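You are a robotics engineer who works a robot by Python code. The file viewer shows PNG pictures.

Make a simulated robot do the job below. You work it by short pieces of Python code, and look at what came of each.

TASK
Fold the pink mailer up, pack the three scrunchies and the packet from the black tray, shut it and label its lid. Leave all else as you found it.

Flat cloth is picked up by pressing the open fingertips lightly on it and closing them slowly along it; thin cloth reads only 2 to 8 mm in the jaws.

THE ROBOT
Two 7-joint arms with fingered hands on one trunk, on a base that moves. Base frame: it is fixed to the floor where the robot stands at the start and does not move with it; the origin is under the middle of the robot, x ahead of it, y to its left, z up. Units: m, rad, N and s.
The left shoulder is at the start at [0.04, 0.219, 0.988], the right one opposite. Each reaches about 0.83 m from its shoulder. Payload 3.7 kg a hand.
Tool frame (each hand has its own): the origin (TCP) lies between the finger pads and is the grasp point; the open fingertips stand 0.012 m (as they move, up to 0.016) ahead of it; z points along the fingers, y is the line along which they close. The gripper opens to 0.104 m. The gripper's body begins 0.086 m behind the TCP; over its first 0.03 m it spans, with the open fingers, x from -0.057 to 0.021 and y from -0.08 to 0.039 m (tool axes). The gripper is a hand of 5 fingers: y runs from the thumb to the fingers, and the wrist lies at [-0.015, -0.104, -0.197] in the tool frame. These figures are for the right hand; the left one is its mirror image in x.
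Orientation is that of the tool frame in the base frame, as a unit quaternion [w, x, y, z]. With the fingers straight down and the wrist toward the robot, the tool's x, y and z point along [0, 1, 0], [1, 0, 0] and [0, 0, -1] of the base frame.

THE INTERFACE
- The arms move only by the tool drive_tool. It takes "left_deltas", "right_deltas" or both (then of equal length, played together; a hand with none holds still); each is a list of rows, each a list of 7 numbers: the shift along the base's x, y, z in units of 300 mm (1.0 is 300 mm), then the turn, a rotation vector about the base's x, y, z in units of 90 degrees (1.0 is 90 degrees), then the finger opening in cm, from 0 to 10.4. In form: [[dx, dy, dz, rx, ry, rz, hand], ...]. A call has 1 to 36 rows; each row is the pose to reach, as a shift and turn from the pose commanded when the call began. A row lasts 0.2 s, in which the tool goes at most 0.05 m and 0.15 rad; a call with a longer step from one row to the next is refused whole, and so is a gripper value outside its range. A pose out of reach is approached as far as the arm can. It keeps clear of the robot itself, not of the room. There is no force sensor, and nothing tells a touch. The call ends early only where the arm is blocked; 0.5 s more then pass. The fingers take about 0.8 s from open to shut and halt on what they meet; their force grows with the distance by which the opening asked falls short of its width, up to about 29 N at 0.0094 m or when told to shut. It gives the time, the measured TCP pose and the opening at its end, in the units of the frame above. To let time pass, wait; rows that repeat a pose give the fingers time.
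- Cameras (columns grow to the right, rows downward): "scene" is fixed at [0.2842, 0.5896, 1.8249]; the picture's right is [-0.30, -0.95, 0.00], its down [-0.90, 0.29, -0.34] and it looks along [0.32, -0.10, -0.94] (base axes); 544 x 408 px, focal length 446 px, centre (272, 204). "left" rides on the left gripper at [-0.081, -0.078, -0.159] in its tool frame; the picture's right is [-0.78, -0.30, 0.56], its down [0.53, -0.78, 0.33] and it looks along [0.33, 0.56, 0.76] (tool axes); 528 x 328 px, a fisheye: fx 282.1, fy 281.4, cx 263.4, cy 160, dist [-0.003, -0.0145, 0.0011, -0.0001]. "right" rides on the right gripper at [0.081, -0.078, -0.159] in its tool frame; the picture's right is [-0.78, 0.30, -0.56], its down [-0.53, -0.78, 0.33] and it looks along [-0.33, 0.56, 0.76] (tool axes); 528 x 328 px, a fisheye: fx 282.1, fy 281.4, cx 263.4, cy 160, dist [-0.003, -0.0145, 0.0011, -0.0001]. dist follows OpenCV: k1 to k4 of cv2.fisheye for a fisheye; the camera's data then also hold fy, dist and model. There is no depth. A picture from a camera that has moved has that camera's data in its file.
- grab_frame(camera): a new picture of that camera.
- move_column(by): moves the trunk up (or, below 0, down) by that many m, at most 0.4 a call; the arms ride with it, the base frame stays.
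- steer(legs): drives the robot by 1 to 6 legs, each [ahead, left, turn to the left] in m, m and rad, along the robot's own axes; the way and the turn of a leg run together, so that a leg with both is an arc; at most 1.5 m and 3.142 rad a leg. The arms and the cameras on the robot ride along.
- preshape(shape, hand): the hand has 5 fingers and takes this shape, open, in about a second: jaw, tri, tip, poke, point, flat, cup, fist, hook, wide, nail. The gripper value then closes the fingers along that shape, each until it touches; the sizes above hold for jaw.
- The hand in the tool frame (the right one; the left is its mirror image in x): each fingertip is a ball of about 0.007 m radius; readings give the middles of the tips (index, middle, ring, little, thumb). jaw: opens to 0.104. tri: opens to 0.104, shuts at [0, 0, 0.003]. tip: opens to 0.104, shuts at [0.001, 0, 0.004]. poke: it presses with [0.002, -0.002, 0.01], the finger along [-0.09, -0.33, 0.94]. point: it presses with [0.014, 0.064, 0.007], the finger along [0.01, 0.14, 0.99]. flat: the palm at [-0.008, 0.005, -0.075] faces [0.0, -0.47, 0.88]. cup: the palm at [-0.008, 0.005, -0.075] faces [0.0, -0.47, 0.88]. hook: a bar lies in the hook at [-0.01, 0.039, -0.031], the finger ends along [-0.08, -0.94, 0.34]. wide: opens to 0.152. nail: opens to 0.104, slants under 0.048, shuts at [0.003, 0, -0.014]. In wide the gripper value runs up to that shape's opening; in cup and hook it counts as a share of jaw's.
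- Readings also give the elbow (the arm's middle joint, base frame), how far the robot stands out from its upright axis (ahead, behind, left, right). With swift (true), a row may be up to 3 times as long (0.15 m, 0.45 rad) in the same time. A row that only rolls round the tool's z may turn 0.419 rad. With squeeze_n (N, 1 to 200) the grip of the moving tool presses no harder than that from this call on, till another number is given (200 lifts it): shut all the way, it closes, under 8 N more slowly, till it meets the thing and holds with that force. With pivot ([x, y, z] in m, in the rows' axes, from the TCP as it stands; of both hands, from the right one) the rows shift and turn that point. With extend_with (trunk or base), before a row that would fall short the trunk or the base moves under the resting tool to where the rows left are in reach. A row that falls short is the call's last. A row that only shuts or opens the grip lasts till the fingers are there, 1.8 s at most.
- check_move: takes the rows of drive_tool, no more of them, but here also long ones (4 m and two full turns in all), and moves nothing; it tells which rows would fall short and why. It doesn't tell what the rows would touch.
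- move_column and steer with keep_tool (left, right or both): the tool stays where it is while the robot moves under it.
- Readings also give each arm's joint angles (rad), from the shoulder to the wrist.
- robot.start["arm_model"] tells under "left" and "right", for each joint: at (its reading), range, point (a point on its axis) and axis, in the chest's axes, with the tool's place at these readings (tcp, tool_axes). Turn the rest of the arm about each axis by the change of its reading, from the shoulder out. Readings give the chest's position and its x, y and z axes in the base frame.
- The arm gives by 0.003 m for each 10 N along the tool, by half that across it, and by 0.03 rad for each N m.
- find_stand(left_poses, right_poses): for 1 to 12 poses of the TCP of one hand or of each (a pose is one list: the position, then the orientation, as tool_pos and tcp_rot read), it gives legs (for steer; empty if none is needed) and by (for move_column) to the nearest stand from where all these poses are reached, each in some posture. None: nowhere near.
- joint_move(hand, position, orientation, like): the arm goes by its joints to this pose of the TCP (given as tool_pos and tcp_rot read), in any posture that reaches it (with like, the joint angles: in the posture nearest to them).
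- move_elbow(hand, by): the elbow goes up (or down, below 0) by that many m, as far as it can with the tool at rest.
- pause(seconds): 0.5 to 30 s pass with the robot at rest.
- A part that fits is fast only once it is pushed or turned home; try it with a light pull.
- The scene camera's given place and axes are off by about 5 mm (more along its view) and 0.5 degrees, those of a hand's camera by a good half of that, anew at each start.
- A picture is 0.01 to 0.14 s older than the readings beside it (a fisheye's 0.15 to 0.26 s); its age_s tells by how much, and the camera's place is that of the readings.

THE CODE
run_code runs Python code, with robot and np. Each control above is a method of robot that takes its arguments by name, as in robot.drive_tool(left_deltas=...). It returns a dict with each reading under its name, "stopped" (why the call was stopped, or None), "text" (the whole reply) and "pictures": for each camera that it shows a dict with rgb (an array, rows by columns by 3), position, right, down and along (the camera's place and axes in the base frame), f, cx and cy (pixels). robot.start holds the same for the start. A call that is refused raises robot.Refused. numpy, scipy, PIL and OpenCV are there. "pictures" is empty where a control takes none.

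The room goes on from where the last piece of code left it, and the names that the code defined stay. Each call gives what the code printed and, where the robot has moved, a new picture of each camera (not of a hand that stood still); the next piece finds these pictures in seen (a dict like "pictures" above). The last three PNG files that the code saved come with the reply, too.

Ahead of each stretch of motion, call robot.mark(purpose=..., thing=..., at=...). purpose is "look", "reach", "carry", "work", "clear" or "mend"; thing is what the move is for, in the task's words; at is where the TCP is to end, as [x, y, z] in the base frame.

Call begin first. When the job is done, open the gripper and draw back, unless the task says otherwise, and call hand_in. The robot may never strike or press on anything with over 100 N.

Request:
begin()

```text
The code runs in /workdir/runs/start0.
t: 0.0
left_tool_pos: [0.1904, 0.6708, 0.8833]
left_tcp_rot: [0.0, 0.707, 0.707, 0.0]
left_width: 0.1035
left_shape: jaw
left_fingertips: [[-0.0069, 0.058, 0.0031], [0.0108, 0.059, 0.0031], [0.0278, 0.0594, 0.0007], [0.0433, 0.0565, -0.0192], [-0.0004, -0.0592, 0.0018]]
left_joint angles: [1.33, 2.208, -1.23, 1.492, 2.115, -1.225, -0.723]
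left_elbow: [-0.1266, 0.4864, 1.037]
right_tool_pos: [0.4183, 0.0763, 0.9356]
right_tcp_rot: [0.0, 0.707, 0.707, 0.001]
right_width: 0.1034
right_shape: jaw
right_fingertips: [[0.006, 0.0575, 0.003], [-0.0114, 0.059, 0.0037], [-0.0281, 0.059, -0.0001], [-0.0425, 0.0572, -0.019], [0.0002, -0.0583, 0.0021]]
right_joint angles: [1.92, 0.099, -1.433, 1.773, -1.841, 1.73, -1.51]
right_elbow: [0.3386, -0.23, 1.0985]
trunk travel left (down, up): [-0.225, 0.246]
robot x, y, heading: [0.0008, -0.0021, -0.001]
stands out: [0.494, 0.429, 0.737, 0.285]
chest position: [-0.0007, 0.0033, 0.987]
chest axes: [[1.0, 0.0, 0.0005], [0.0, 1.0, -0.0028], [-0.0005, 0.0028, 1.0]]
at 0 s; pictures: scene, right, left
```

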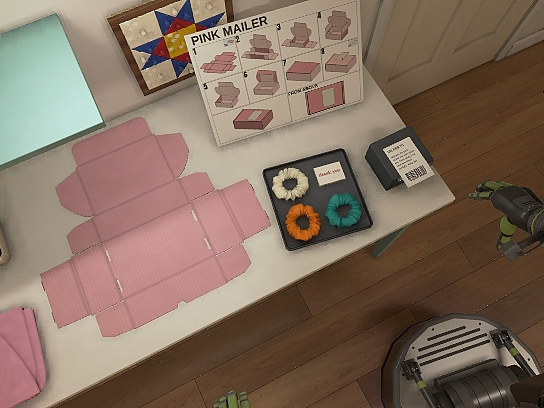

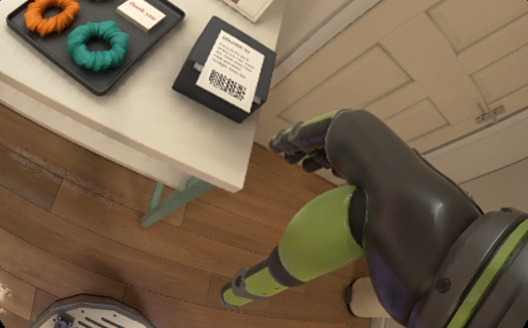

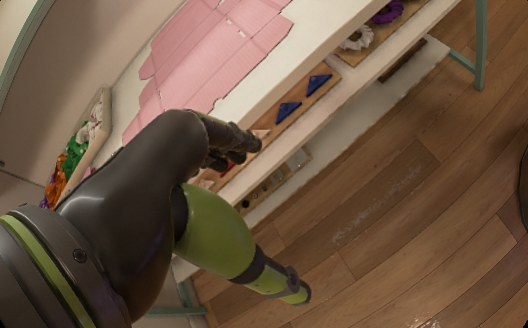

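```python
from PIL import Image
import cv2, json
s=robot.start
print(s.keys())
P=s['pictures']
for k,v in P.items():
    print(k,{a:(b if a!='rgb' else b.shape) for a,b in v.items()})
print(s['arm_model'])
im=Image.fromarray(P['scene']['rgb'])
im.crop((170,0,380,160)).resize((1470,1120),Image.LANCZOS).save('a.png')
im.crop((20,100,300,350)).resize((1400,1250),Image.LANCZOS).save('b.png')
im.crop((250,110,470,270)).resize((1320,960),Image.LANCZOS).save('c.png')
```

```text
dict_keys(['stopped', 'text', 't', 'left_tool_pos', 'left_tcp_rot', 'left_width', 'left_shape', 'left_fingertips', 'left_joint angles', 'left_elbow', 'right_tool_pos', 'right_tcp_rot', 'right_width', 'right_shape', 'right_fingertips', 'right_joint angles', 'right_elbow', 'trunk travel left (down, up)', 'robot x, y, heading', 'stands out', 'chest position', 'chest axes', 'pictures', 'arm_model'])
scene {'position': array([0.2842, 0.5896, 1.8249]), 'right': array([-0.3034, -0.9529,  0.    ]), 'down': array([-0.8958,  0.2853, -0.3407]), 'along': array([ 0.3247, -0.1034, -0.9402]), 'f': 446.5, 'cx': 272.0, 'cy': 204.0, 'age_s': 0.044, 'rgb': (408, 544, 3)}
right {'position': array([0.34  , 0.1579, 1.0955]), 'right': array([ 0.2961, -0.7746,  0.5588]), 'down': array([-0.777 , -0.5356, -0.3307]), 'along': array([ 0.5555, -0.3362, -0.7605]), 'f': 282.1, 'cx': 263.4, 'cy': 160.0, 'fy': 281.4, 'dist': array([-0.003 , -0.0145,  0.0011, -0.0001]), 'model': 'fisheye', 'age_s': 0.244, 'rgb': (328, 528, 3)}
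left {'position': array([0.1111, 0.5898, 1.0445]), 'right': array([-0.2973, -0.7765, -0.5556]), 'down': array([-0.7758,  0.5356, -0.3336]), 'along': array([ 0.5566,  0.3319, -0.7616]), 'f': 282.1, 'cx': 263.4, 'cy': 160.0, 'fy': 281.4, 'dist': array([-0.003 , -0.0145,  0.0011, -0.0001]), 'model': 'fisheye', 'age_s': 0.181, 'rgb': (328, 528, 3)}
{'left': {'at': [1.33029, 2.20732, -1.22958, 1.49261, 2.11534, -1.2247, -0.72222], 'range': [[-1.15192, 2.96706], [-0.40143, 2.56563], [-2.56563, 2.56563], [0.03491, 2.51327], [-2.86234, 2.86234], [-2.00713, 2.00713], [-3.00197, 3.00197]], 'point': [[0.0405, 0.1479, 0.001], [0.0405, 0.2164, 0.0012], [-0.0144, 0.2929, 0.0149], [-0.1263, 0.4825, 0.0498], [-0.0671, 0.5559, 0.0671], [0.0859, 0.6795, 0.0982], [0.119, 0.6797, 0.0543]], 'axis': [[0.0, -1.0, -0.0028], [0.2388, -0.0027, 0.9711], [0.5771, -0.8038, -0.1441], [0.0363, 0.2016, -0.9788], [-0.7683, -0.6208, -0.1563], [0.5279, -0.7525, 0.3939], [-0.6013, -0.0035, 0.799]], 'slides': [False, False, False, False, False, False, False], 'tcp': [0.1902, 0.6653, -0.0992], 'tool_axes': [[0.0004, 1.0, 0.0047], [1.0, -0.0004, -0.0007], [-0.0007, 0.0047, -1.0]]}, 'right': {'at': [1.91969, 0.10001, -1.43257, 1.7736, -1.84202, 1.72945, -1.50901], 'range': [[-1.15192, 2.96706], [-0.40143, 2.56563], [-2.56563, 2.56563], [0.03491, 2.51327], [-2.86234, 2.86234], [-2.00713, 2.00713], [-3.00197, 3.00197]], 'point': [[0.0405, -0.1534, 0.0001], [0.0405, -0.2219, 0.0], [0.1295, -0.2315, 0.0322], [0.3381, -0.2342, 0.1109], [0.3431, -0.1398, 0.1271], [0.3146, 0.0563, 0.1458], [0.3477, 0.0565, 0.1019]], 'axis': [[0.0, -1.0, -0.0028], [0.3413, 0.0026, -0.9399], [0.9352, -0.1007, 0.3394], [-0.351, -0.1398, 0.9259], [-0.1434, 0.9852, 0.0943], [-0.7974, -0.0586, -0.6005], [0.6014, 0.0037, -0.7989]], 'slides':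 [False, False, False, False, False, False, False], 'tcp': [0.4189, 0.0722, -0.0514], 'tool_axes': [[0.0003, 1.0, 0.0049], [1.0, -0.0003, -0.0005], [-0.0005, 0.0049, -1.0]]}}
at 0 s; pictures: a.png, b.png, c.png
```

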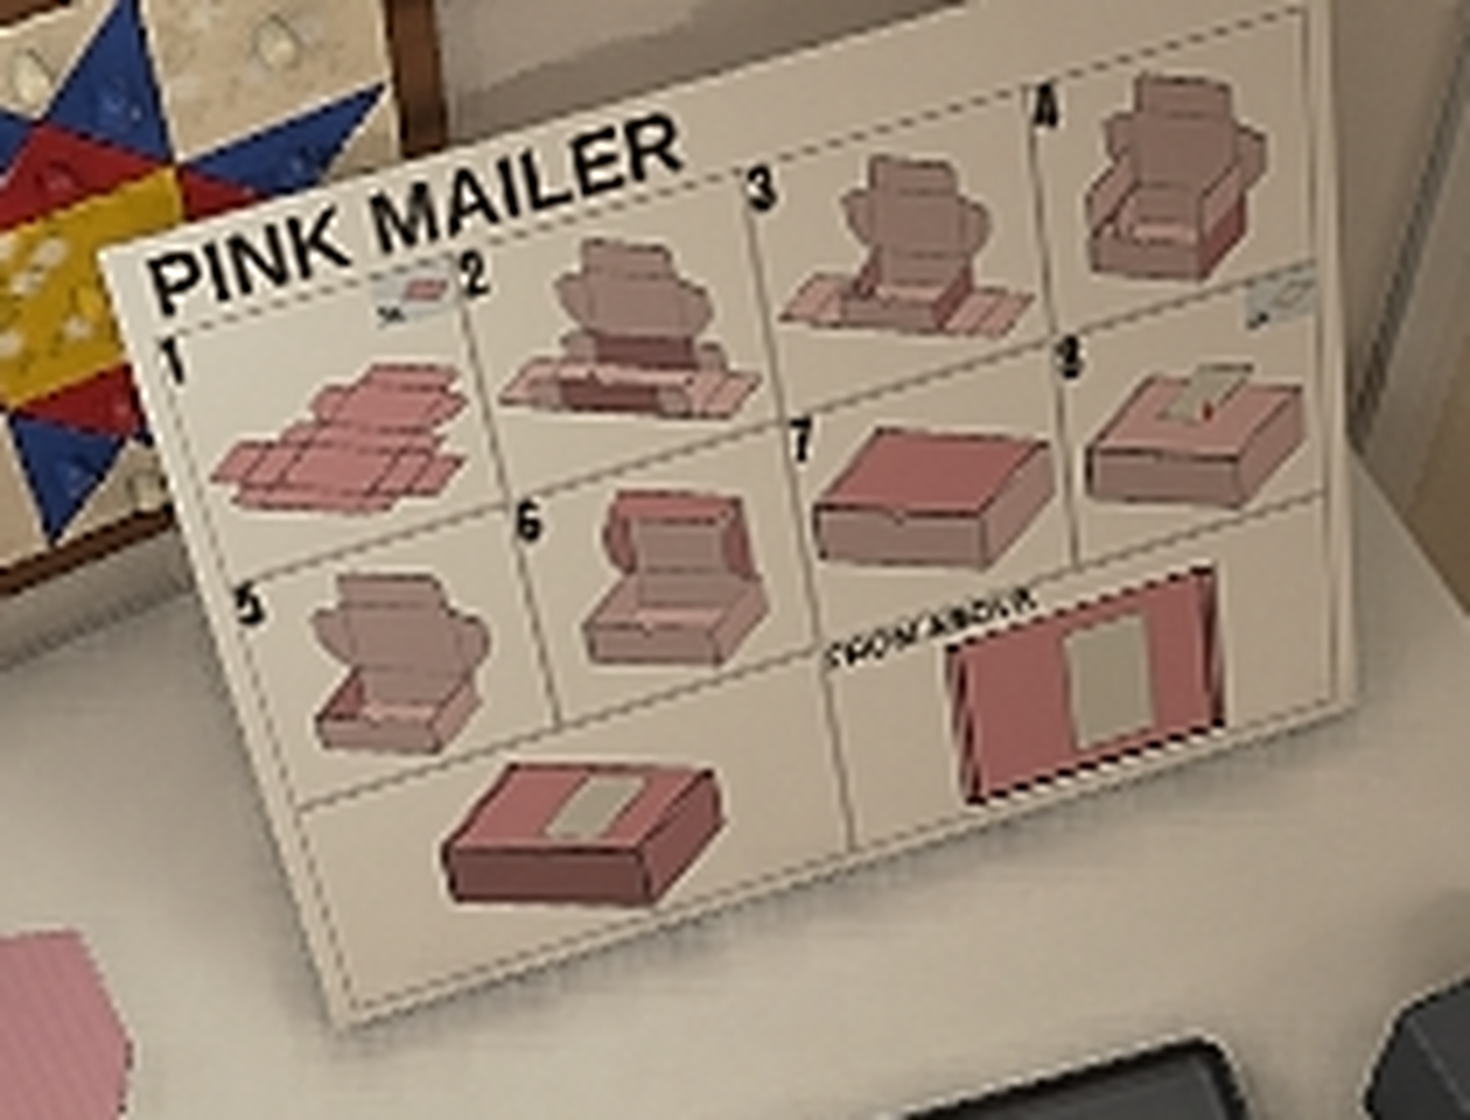

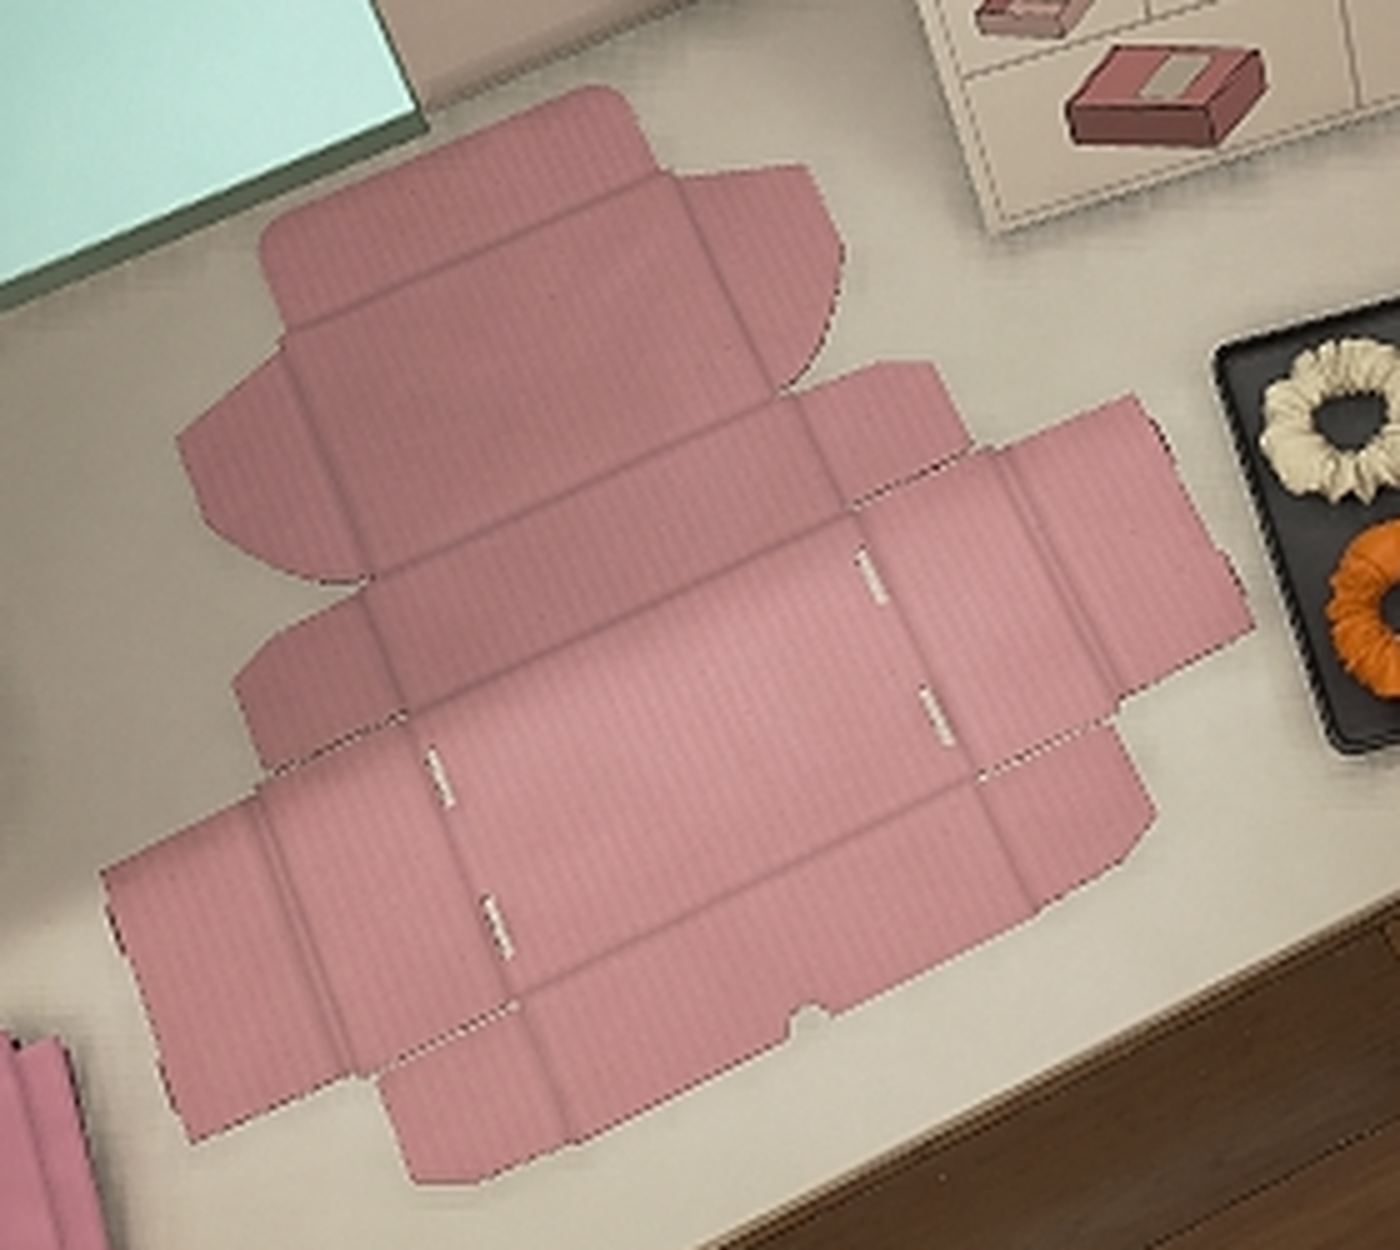

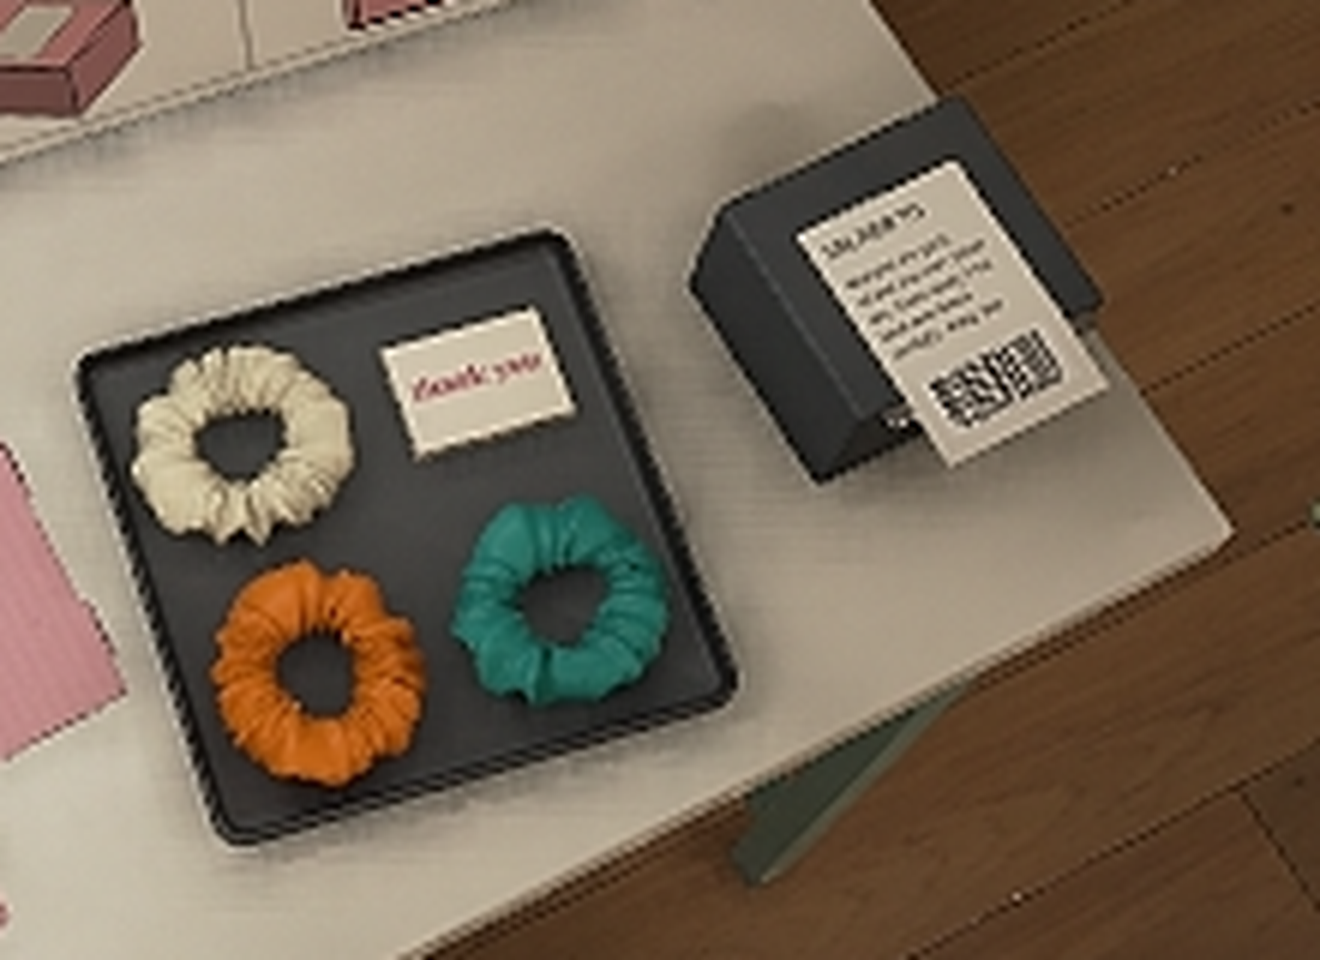

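```python
def crop(pic,box,k,name):
    Image.fromarray(pic['rgb']).crop(box).resize(((box[2]-box[0])*k,(box[3]-box[1])*k),Image.LANCZOS).save(name)
crop(P['right'],(0,0,300,240),5,'a.png')
crop(P['left'],(0,0,528,328),3,'b.png')
crop(P['scene'],(0,0,544,408),3,'c.png')
def ray(pic,u,v):
    if pic.get('model')=='fisheye':
        K=np.array([[pic['f'],0,pic['cx']],[0,pic['fy'],pic['cy']],[0,0,1.]])
        x,y=(u-pic['cx'])/pic['f'],(v-pic['cy'])/pic['fy']
        td=np.hypot(x,y); k=pic['dist']; th=td
        for i in range(30):
            th=td/(1+k[0]*th**2+k[1]*th**4+k[2]*th**6+k[3]*th**8)
        d=np.array([np.sin(th)*x/max(td,1e-9),np.sin(th)*y/max(td,1e-9),np.cos(th)])
    else:
        d=np.array([(u-pic['cx'])/pic['f'],(v-pic['cy'])/pic['f'],1.])
    w=d[0]*np.array(pic['right'])+d[1]*np.array(pic['down'])+d[2]*np.array(pic['along'])
    return np.array(pic['position']),w/np.linalg.norm(w)
def onz(pic,u,v,z):
    o,d=ray(pic,u,v); return o+d*(z-o[2])/d[2]
def proj(pic,p):
    q=np.array(p)-pic['position']
    x,y,z=q@pic['right'],q@pic['down'],q@pic['along']
    if pic.get('model')=='fisheye':
        r=np.hypot(x,y); th=np.arctan2(r,z); k=pic['dist']
        td=th*(1+k[0]*th**2+k[1]*th**4+k[2]*th**6+k[3]*th**8)
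        return np.array([pic['cx']+pic['f']*td*x/max(r,1e-9),pic['cy']+pic['fy']*td*y/max(r,1e-9)])
    return np.array([pic['cx']+pic['f']*x/z,pic['cy']+pic['f']*y/z])
def tri(*obs):
    A=np.zeros((3,3));b=np.zeros(3);R=[]
    for pic,u,v in obs:
        o,d=ray(pic,u,v);M=np.eye(3)-np.outer(d,d);A+=M;b+=M@o;R.append((o,M))
    p=np.linalg.solve(A,b)
    return p,[round(float(np.linalg.norm(M@(p-o))),4) for o,M in R]
np.set_printoptions(precision=4,suppress=True,linewidth=150)
```

```text
at 0 s; pictures: a.png, b.png, c.png
```

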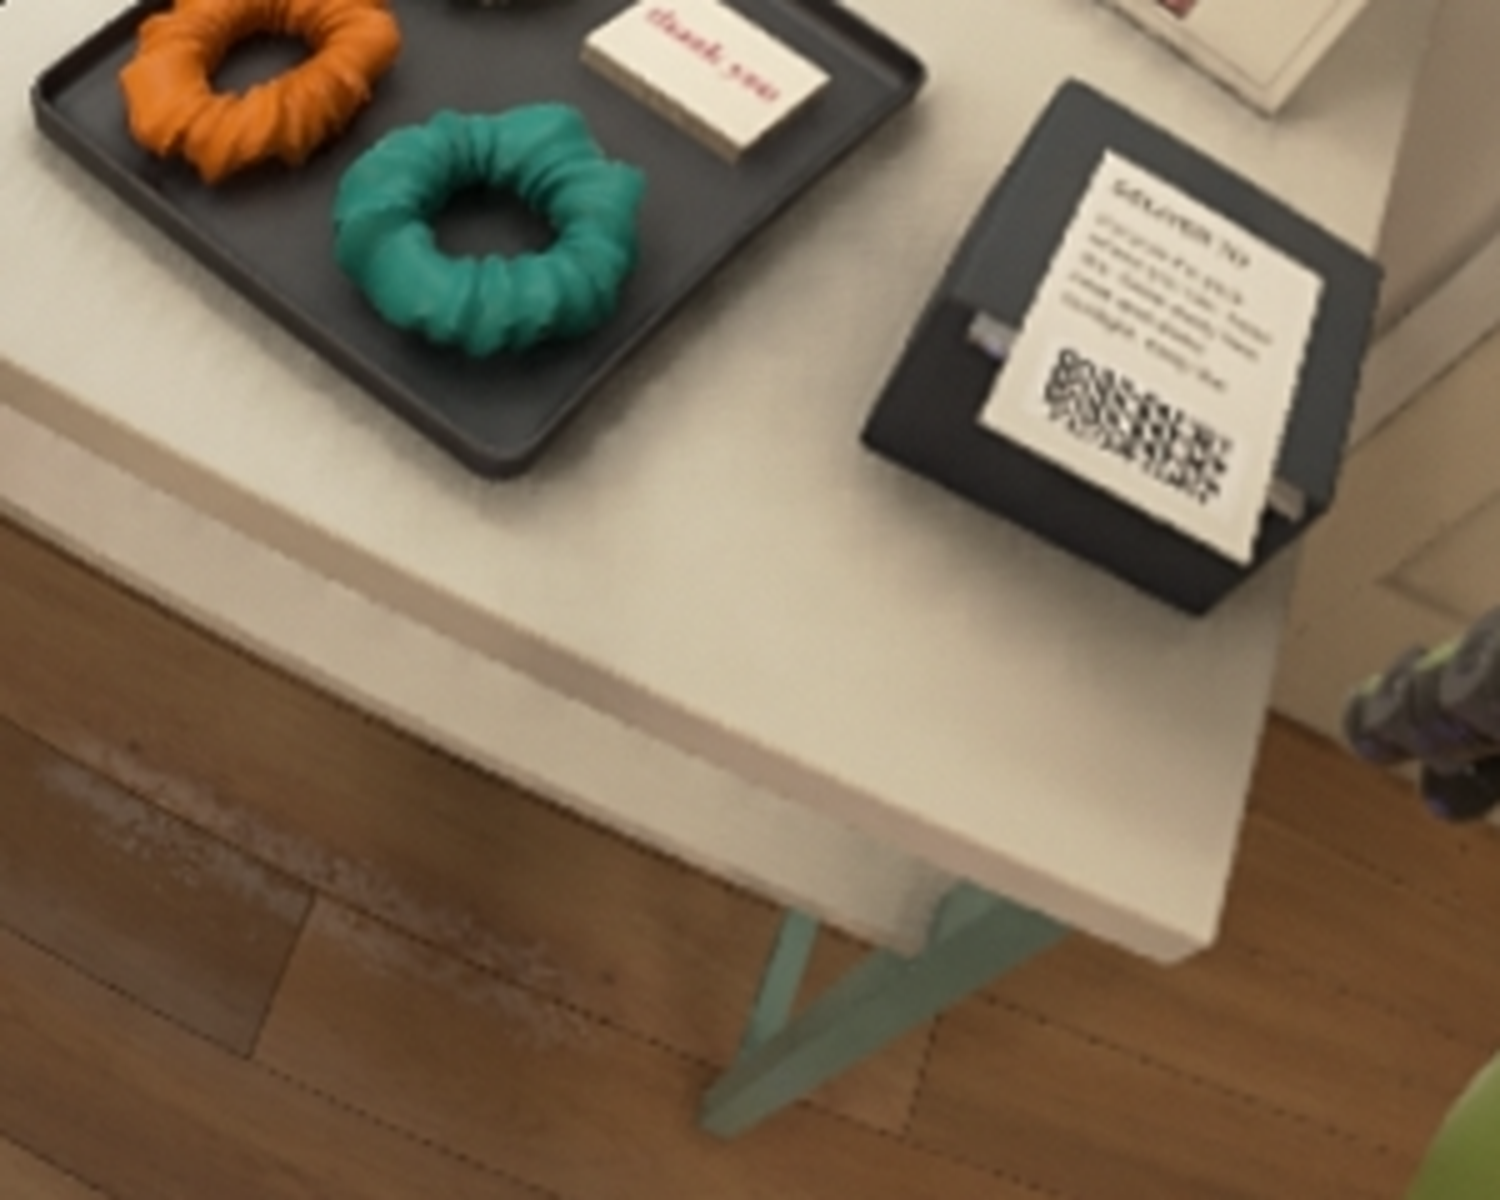

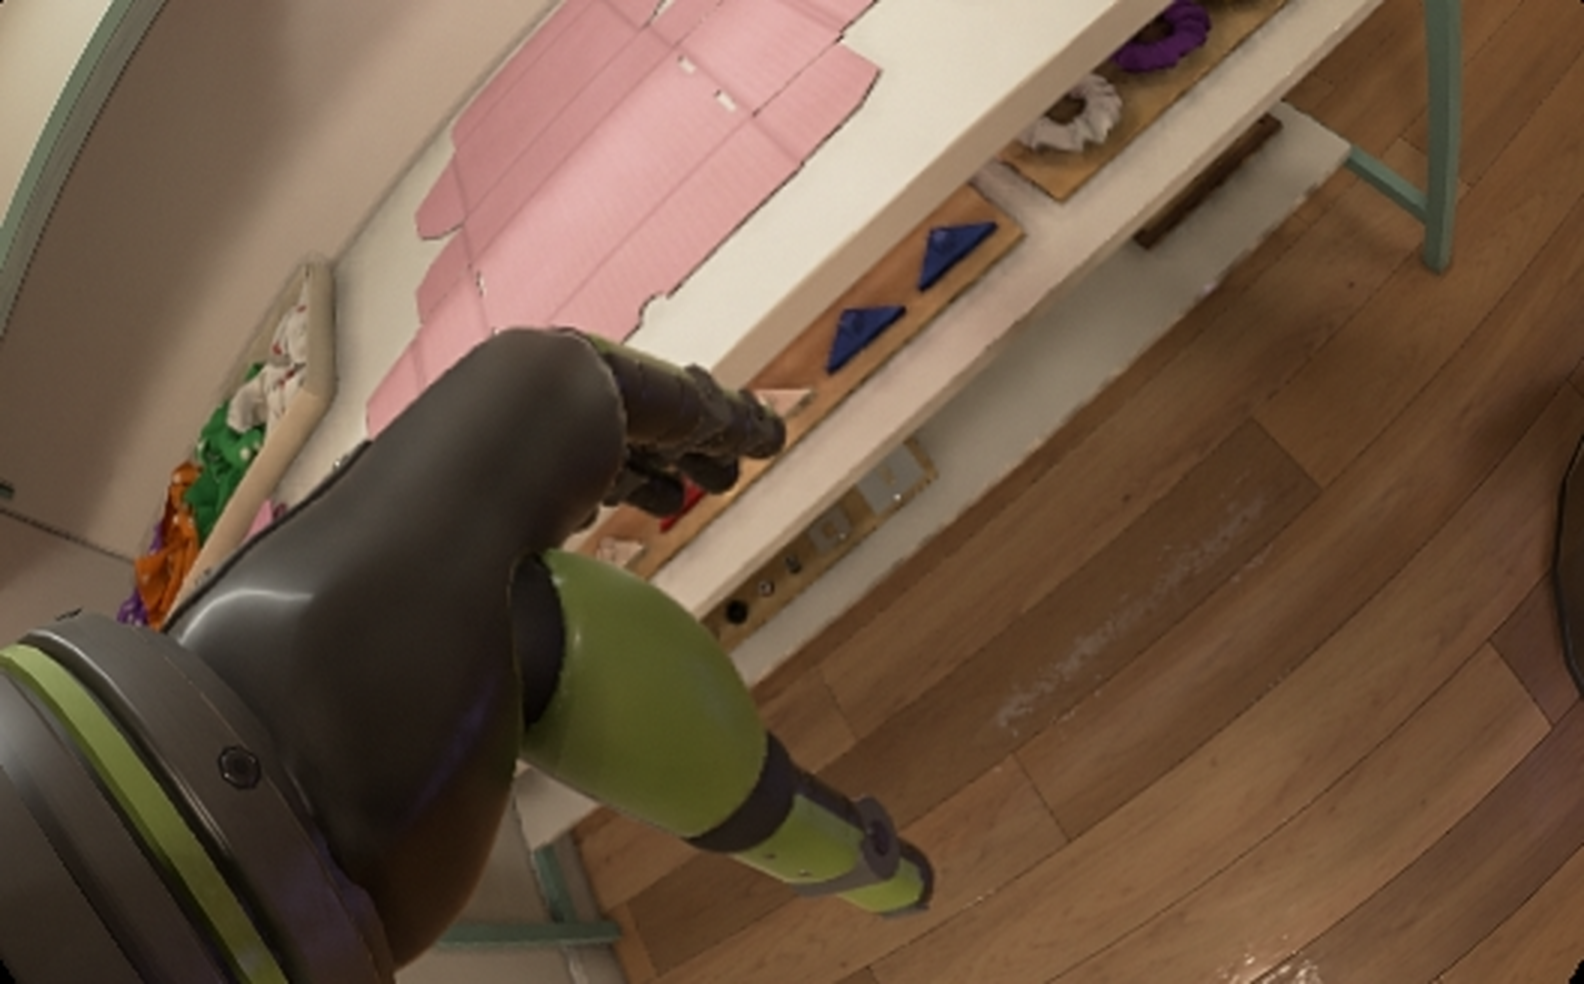

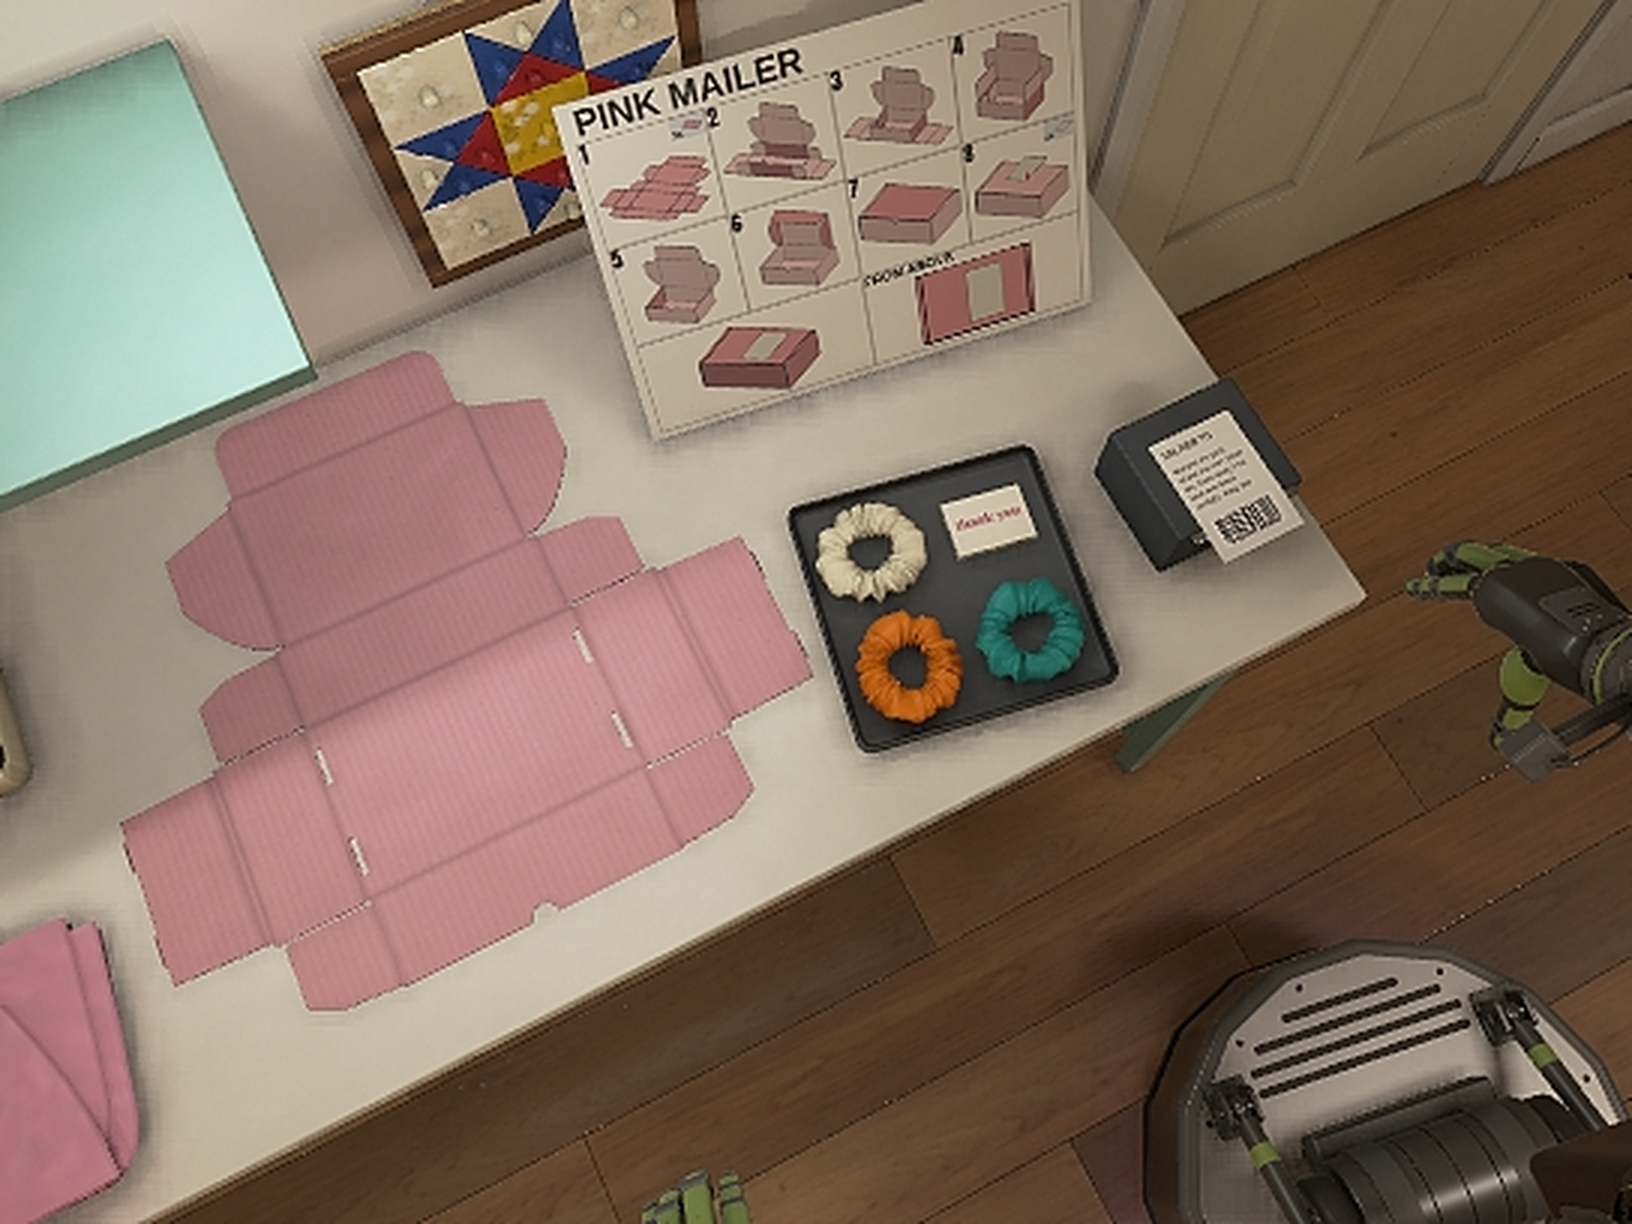

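```python
S,Rr,Ll=P['scene'],P['right'],P['left']
def sc(X,Y): return (S,250+X/6,110+Y/6)
def sb(X,Y): return (S,20+X/5,100+Y/5)
def r5(X,Y): return (Rr,X/5,Y/5)
def l3(X,Y): return (Ll,X/3,Y/3)
print('table corner',tri(sc(1233,530),r5(1215,940)))
for n,a,b in [('lab far L',(797,236),(1107,150)),('lab far R',(955,160),(1325,283)),('lab near L',(950,467),(980,420)),('lab near R',(1110,385),(1250,565)),
 ('prn bot near L',(815,485),(862,437)),('prn top farL',(722,208),(1070,78)),('prn top farR',(958,95),(1385,268)),('prn top nearR',(1103,300),(1335,497)),('prn top nearL',(855,420),(945,293)),
 ('pk nearR',(577,412),(738,148)),('pk nearL',(417,457),(583,42)),('pk farR',(535,307),(830,75)),('teal',(565,605),(490,215))]:
    print(n,tri(sc(*a),r5(*b)))
print('ear corner',tri(sb(1157,815),l3(880,70)))
print('fr corner',tri(sb(980,778),l3(755,113)))
print('slot',tri(sb(936,716),l3(725,101)))
print('slot2',tri(sb(871,576),l3(686,65)))
print('notch',tri(sb(808,1005),l3(652,297)))
print('fw corner',tri(sb(1038,912),l3(803,163)))
```

```text
table corner (array([0.5246, 0.0225, 0.7589]), [0.0008, 0.0008])
lab far L (array([0.6776, 0.1792, 0.8389]), [0.001, 0.001])
lab far R (array([0.6911, 0.1024, 0.8377]), [0.0005, 0.0005])
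lab near L (array([0.5649, 0.16  , 0.8378]), [0.001, 0.001])
lab near R (array([0.5791, 0.0833, 0.8359]), [0.0006, 0.0006])
prn bot near L (array([0.5952, 0.1865, 0.7667]), [0.0006, 0.0006])
prn top farL (array([0.6995, 0.2031, 0.8368]), [0.0013, 0.0013])
prn top farR (array([0.7197, 0.0877, 0.8363]), [0.0001, 0.0001])
prn top nearR (array([0.6131, 0.072 , 0.8406]), [0.0001, 0.0001])
prn top nearL (array([0.5959, 0.1869, 0.8347]), [0.0012, 0.0012])
pk nearR (array([0.6518, 0.2756, 0.7794]), [0.0019, 0.0019])
pk nearL (array([0.655 , 0.3455, 0.7762]), [0.0008, 0.0008])
pk farR (array([0.7037, 0.2748, 0.7791]), [0.0014, 0.0014])
teal (array([0.5715, 0.3119, 0.7854]), [0.0008, 0.0008])
ear corner (array([0.5228, 0.5685, 0.7585]), [0.0025, 0.0025])
fr corner (array([0.5656, 0.645 , 0.7605]), [0.0021, 0.0021])
slot (array([0.6023, 0.6579, 0.76  ]), [0.0025, 0.0025])
slot2 (array([0.6826, 0.6705, 0.7595]), [0.0025, 0.0025])
notch (array([0.4843, 0.7512, 0.7602]), [0.0027, 0.0027])
fw corner (array([0.4945, 0.636 , 0.7592]), [0.0022, 0.0022])
at 0 s; pictures: none, as the robot has not moved
```

```python
ZT=0.759
pts={'base FL':(517,1003),'base FR':(980,778),'base BR':(853,508),'base BL':(408,714),
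'fw L':(577,1143),'fw R':(1038,912),'earFR out':(1157,815),'earFR out2':(1122,862),'earFR in':(1113,722),
'earFL out':(415,1183),'earFL out2':(478,1183),'earFL in':(378,1075),
'bw topL':(365,580),'bw topR':(790,393),'lid L':(286,335),'lid R':(672,172),
'side R1 f':(1113,707),'side R end f':(1255,628),'side R end b':(1134,394),'side R1 b':(990,448),'side R2 b':(1006,448),
'side L end f':(193,1143),'side L end b':(102,873),'side L1 f':(362,1075),'side L2 f':(345,1075),
'tuck R':(610,85),'tuck L':(262,228),'dustR1':(806,165),'dustR2':(845,255),'dustL1':(177,438),'dustL2':(207,522),
'table e1':(700,1248),'table e2':(1400,905)}
W={}
for k,v in pts.items():
    W[k]=onz(*sb(*v),ZT+0.002);print(k,W[k])
print(onz(S,1366/3,597/3,ZT),onz(S,150/3,1215/3,ZT))
```

```text
base FL [0.5275 0.8786 0.761 ]
base FR [0.5657 0.6429 0.761 ]
base BR [0.7205 0.6676 0.761 ]
base BL [0.682  0.9023 0.761 ]
fw L [0.4564 0.8647 0.761 ]
fw R [0.4944 0.6337 0.761 ]
earFR out [0.5221 0.5661 0.761 ]
earFR out2 [0.5053 0.5888 0.761 ]
earFR in [0.573  0.5733 0.761 ]
earFL out [0.4615 0.939  0.761 ]
earFL out2 [0.4527 0.9115 0.761 ]
earFL in [0.5145 0.9467 0.761 ]
bw topL [0.7574 0.9104 0.761 ]
bw topR [0.792  0.6832 0.761 ]
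lid L [0.904  0.9264 0.761 ]
lid R [0.9369 0.7133 0.761 ]
side R1 f [0.5803 0.5712 0.761 ]
side R end f [0.5979 0.4923 0.761 ]
side R end b [0.7375 0.5137 0.761 ]
side R1 b [0.7311 0.5926 0.761 ]
side R2 b [0.7286 0.5848 0.761 ]
side L end f [0.51   1.0332 0.761 ]
side L end b [0.6485 1.0562 0.761 ]
side L1 f [0.5168 0.9538 0.761 ]
side L2 f [0.5192 0.9613 0.761 ]
tuck R [0.9996 0.7338 0.761 ]
tuck L [0.9702 0.9285 0.761 ]
dustR1 [0.9192 0.6437 0.761 ]
dustR2 [0.8606 0.6367 0.761 ]
dustL1 [0.8631 0.9891 0.761 ]
dustL2 [0.8125 0.9813 0.761 ]
table e1 [0.3942 0.821  0.761 ]
table e2 [0.4452 0.4682 0.761 ]
[0.5234 0.0229 0.759 ] [0.3547 1.0758 0.759 ]
at 0 s; pictures: none, as the robot has not moved
```

```python
from scipy.spatial.transform import Rotation as Rot
from PIL import ImageDraw
ANG=np.radians(9.1)
C0=np.array([0.6239,0.7729,ZT])
RB=Rot.from_euler('z',ANG).as_matrix()
def B2W(p): return C0+RB@np.array(p,float)
def W2B(p): return RB.T@(np.array(p,float)-C0)
for k in W: print(k,W2B(W[k])[:2])
def projv(pic,Pw):
    q=Pw-pic['position']
    x,y,z=q@pic['right'],q@pic['down'],q@pic['along']
    if pic.get('model')=='fisheye':
        r=np.hypot(x,y); th=np.arctan2(r,z); k=pic['dist']
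        td=th*(1+k[0]*th**2+k[1]*th**4+k[2]*th**6+k[3]*th**8)
        return pic['cx']+pic['f']*td*x/np.maximum(r,1e-9),pic['cy']+pic['fy']*td*y/np.maximum(r,1e-9)
    return pic['cx']+pic['f']*x/z,pic['cy']+pic['f']*y/z
def rect(pic,name,z=0.002,xr=(-0.25,0.45),yr=(-0.8,0.5),res=0.001,grid=0.05):
    xs=np.arange(xr[1],xr[0],-res);ys=np.arange(yr[1],yr[0],-res)
    X,Y=np.meshgrid(xs,ys,indexing='ij')
    Pw=C0+np.stack([X,Y,np.full_like(X,z)],-1)@RB.T
    u,v=projv(pic,Pw)
    off=0.0 if pic.get('model')=='fisheye' else 0.5
    im=cv2.remap(pic['rgb'],(u-off).astype(np.float32),(v-off).astype(np.float32),cv2.INTER_CUBIC)
    im=Image.fromarray(im);d=ImageDraw.Draw(im,'RGBA')
    if grid:
        for x in np.arange(np.ceil(xr[0]/grid)*grid,xr[1],grid):
            r=(xr[1]-x)/res;d.line([(0,r),(im.width,r)],fill=(0,0,255,50));d.text((2,r),'%.2f'%x,fill=(255,255,0,255))
        for y in np.arange(np.ceil(yr[0]/grid)*grid,yr[1],grid):
            c=(yr[1]-y)/res;d.line([(c,0),(c,im.height)],fill=(0,0,255,50));d.text((c,2),'%.2f'%y,fill=(255,255,0,255))
    im.save(name)
rect(S,'a.png',res=0.0008)
```

```text
base FL [-0.0785  0.1197]
base FR [-0.078  -0.1192]
base BR [ 0.0787 -0.1193]
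base BL [0.0779 0.1186]
fw L [-0.1509  0.1172]
fw R [-0.1499 -0.117 ]
earFR out [-0.1332 -0.1881]
earFR out2 [-0.1462 -0.1631]
earFR in [-0.0818 -0.189 ]
earFL out [-0.1341  0.1897]
earFL out2 [-0.1471  0.164 ]
earFL in [-0.0805  0.1889]
bw topL [0.1536 0.1147]
bw topR [ 0.1518 -0.1152]
lid L [0.3009 0.1073]
lid R [ 0.2996 -0.1084]
side R1 f [-0.0749 -0.1923]
side R end f [-0.0701 -0.2729]
side R end b [ 0.0711 -0.2739]
side R1 b [ 0.0773 -0.195 ]
side R2 b [ 0.0736 -0.2023]
side L end f [-0.0713  0.275 ]
side L end b [0.0691 0.2758]
side L1 f [-0.0772  0.1955]
side L2 f [-0.0736  0.2026]
tuck R [ 0.3648 -0.098 ]
tuck L [0.3665 0.0988]
dustR1 [ 0.2712 -0.1743]
dustR2 [ 0.2121 -0.1719]
dustL1 [0.2704 0.1757]
dustL2 [0.2192 0.176 ]
table e1 [-0.2192  0.0838]
table e2 [-0.2246 -0.2726]
at 0 s; pictures: a.png
```

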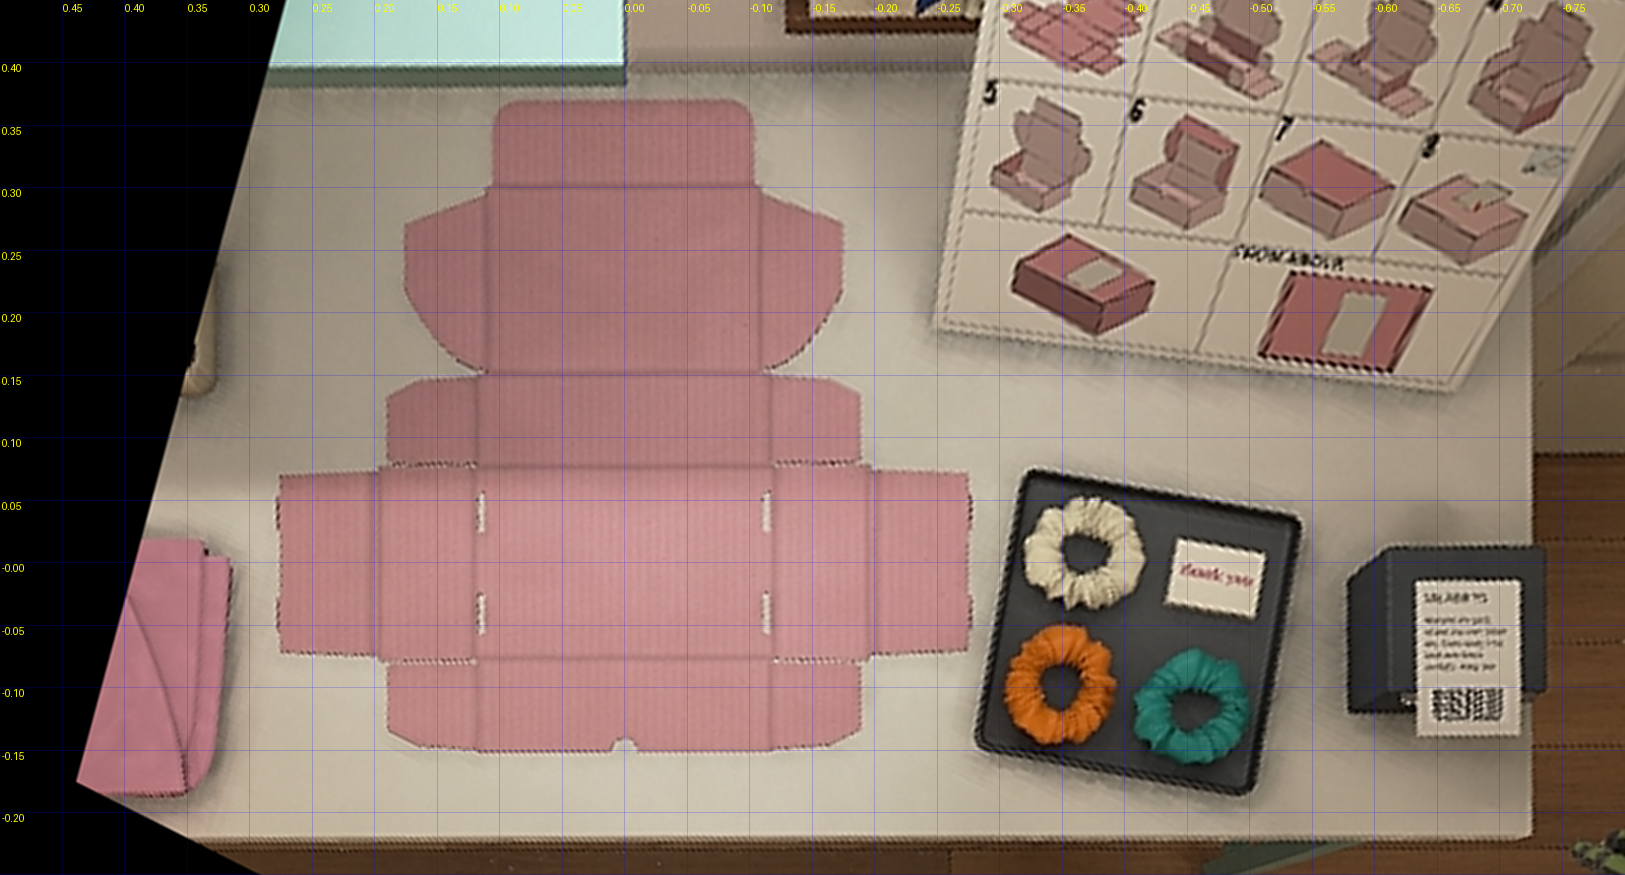

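```python
for z in (0.15,0.2,0.25,0.3): print('base front',z,onz(S,1330/3,943/3,z),onz(S,1190/3,1030/3,z),onz(S,1145/3,1150/3,z))
for z in (0.95,1.05,1.15,1.25): print('shelf',z,W2B(onz(S,316/3,376/3,z)),W2B(onz(S,170/3,38/3,z)),W2B(onz(S,313/3,366/3,z)))
print('leg foot',W2B(onz(S,1128/3,770/3,0)),W2B(onz(Ll,1437/3,272/3,0)),W2B(onz(Rr,720/5,1135/5,0)))
for z in (0.1,0.15,0.2,0.25): print('low shelf',z,W2B(onz(Ll,1350/3,150/3,z)),W2B(onz(Ll,760/3,680/3,z)))
AM=robot.start['arm_model']
def fk(side,q):
    m=AM[side];T=np.eye(4);pts=[];axs=[]
    for i in range(7):
        a=np.array(m['axis'][i]);a=a/np.linalg.norm(a);p=np.array(m['point'][i])
        pts.append(T[:3,:3]@p+T[:3,3]);axs.append(T[:3,:3]@a)
        R=Rot.from_rotvec(a*(q[i]-m['at'][i])).as_matrix()
        A=np.eye(4);A[:3,:3]=R;A[:3,3]=p-R@p;T=T@A
    return T[:3,:3]@np.array(m['tcp'])+T[:3,3],T[:3,:3]@np.array(m['tool_axes']).T,np.array(pts),np.array(axs)
for sd in ('left','right'):
    p,R,pp,aa=fk(sd,AM[sd]['at']);print(sd,R.T@(pp[5]-p),R.T@(pp[6]-p),R.T@aa[6])
print([m for m in dir(robot) if not m.startswith('_')])
```

```text
base front 0.15 [ 0.2628 -0.062   0.15  ] [0.2209 0.1408 0.15  ] [0.1137 0.243  0.15  ]
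base front 0.2 [ 0.2635 -0.0426  0.2   ] [0.2228 0.1542 0.2   ] [0.1188 0.2534 0.2   ]
base front 0.25 [ 0.2641 -0.0231  0.25  ] [0.2247 0.1676 0.25  ] [0.1239 0.2637 0.25  ]
base front 0.3 [ 0.2647 -0.0037  0.3   ] [0.2266 0.181  0.3   ] [0.129  0.2741 0.3   ]
shelf 0.95 [ 0.2521 -0.0226  0.191 ] [ 0.6062 -0.0218  0.191 ] [ 0.2611 -0.0235  0.191 ]
shelf 1.05 [ 0.1816 -0.0346  0.291 ] [ 0.4953 -0.0338  0.291 ] [ 0.1896 -0.0354  0.291 ]
shelf 1.15 [ 0.1112 -0.0466  0.391 ] [ 0.3843 -0.0459  0.391 ] [ 0.1181 -0.0472  0.391 ]
shelf 1.25 [ 0.0407 -0.0585  0.491 ] [ 0.2734 -0.058   0.491 ] [ 0.0466 -0.0591  0.491 ]
leg foot [-0.1776 -0.7071 -0.759 ] [-0.1849 -0.6947 -0.759 ] [-0.1828 -0.7123 -0.759 ]
low shelf 0.1 [-0.0106 -0.712  -0.659 ] [-0.0152  0.3867 -0.659 ]
low shelf 0.15 [-0.0384 -0.6796 -0.609 ] [-0.0427  0.361  -0.609 ]
low shelf 0.2 [-0.0661 -0.6472 -0.559 ] [-0.0703  0.3352 -0.559 ]
low shelf 0.25 [-0.0939 -0.6148 -0.509 ] [-0.0978  0.3095 -0.509 ]
left [ 0.0151 -0.1044 -0.1973] [ 0.0151 -0.0713 -0.1534] [ 0.     -0.6019 -0.7986]
right [-0.015  -0.1044 -0.1972] [-0.015  -0.0713 -0.1533] [-0.      0.6018  0.7986]
['Refused', 'start']
at 0 s; pictures: none, as the robot has not moved
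```

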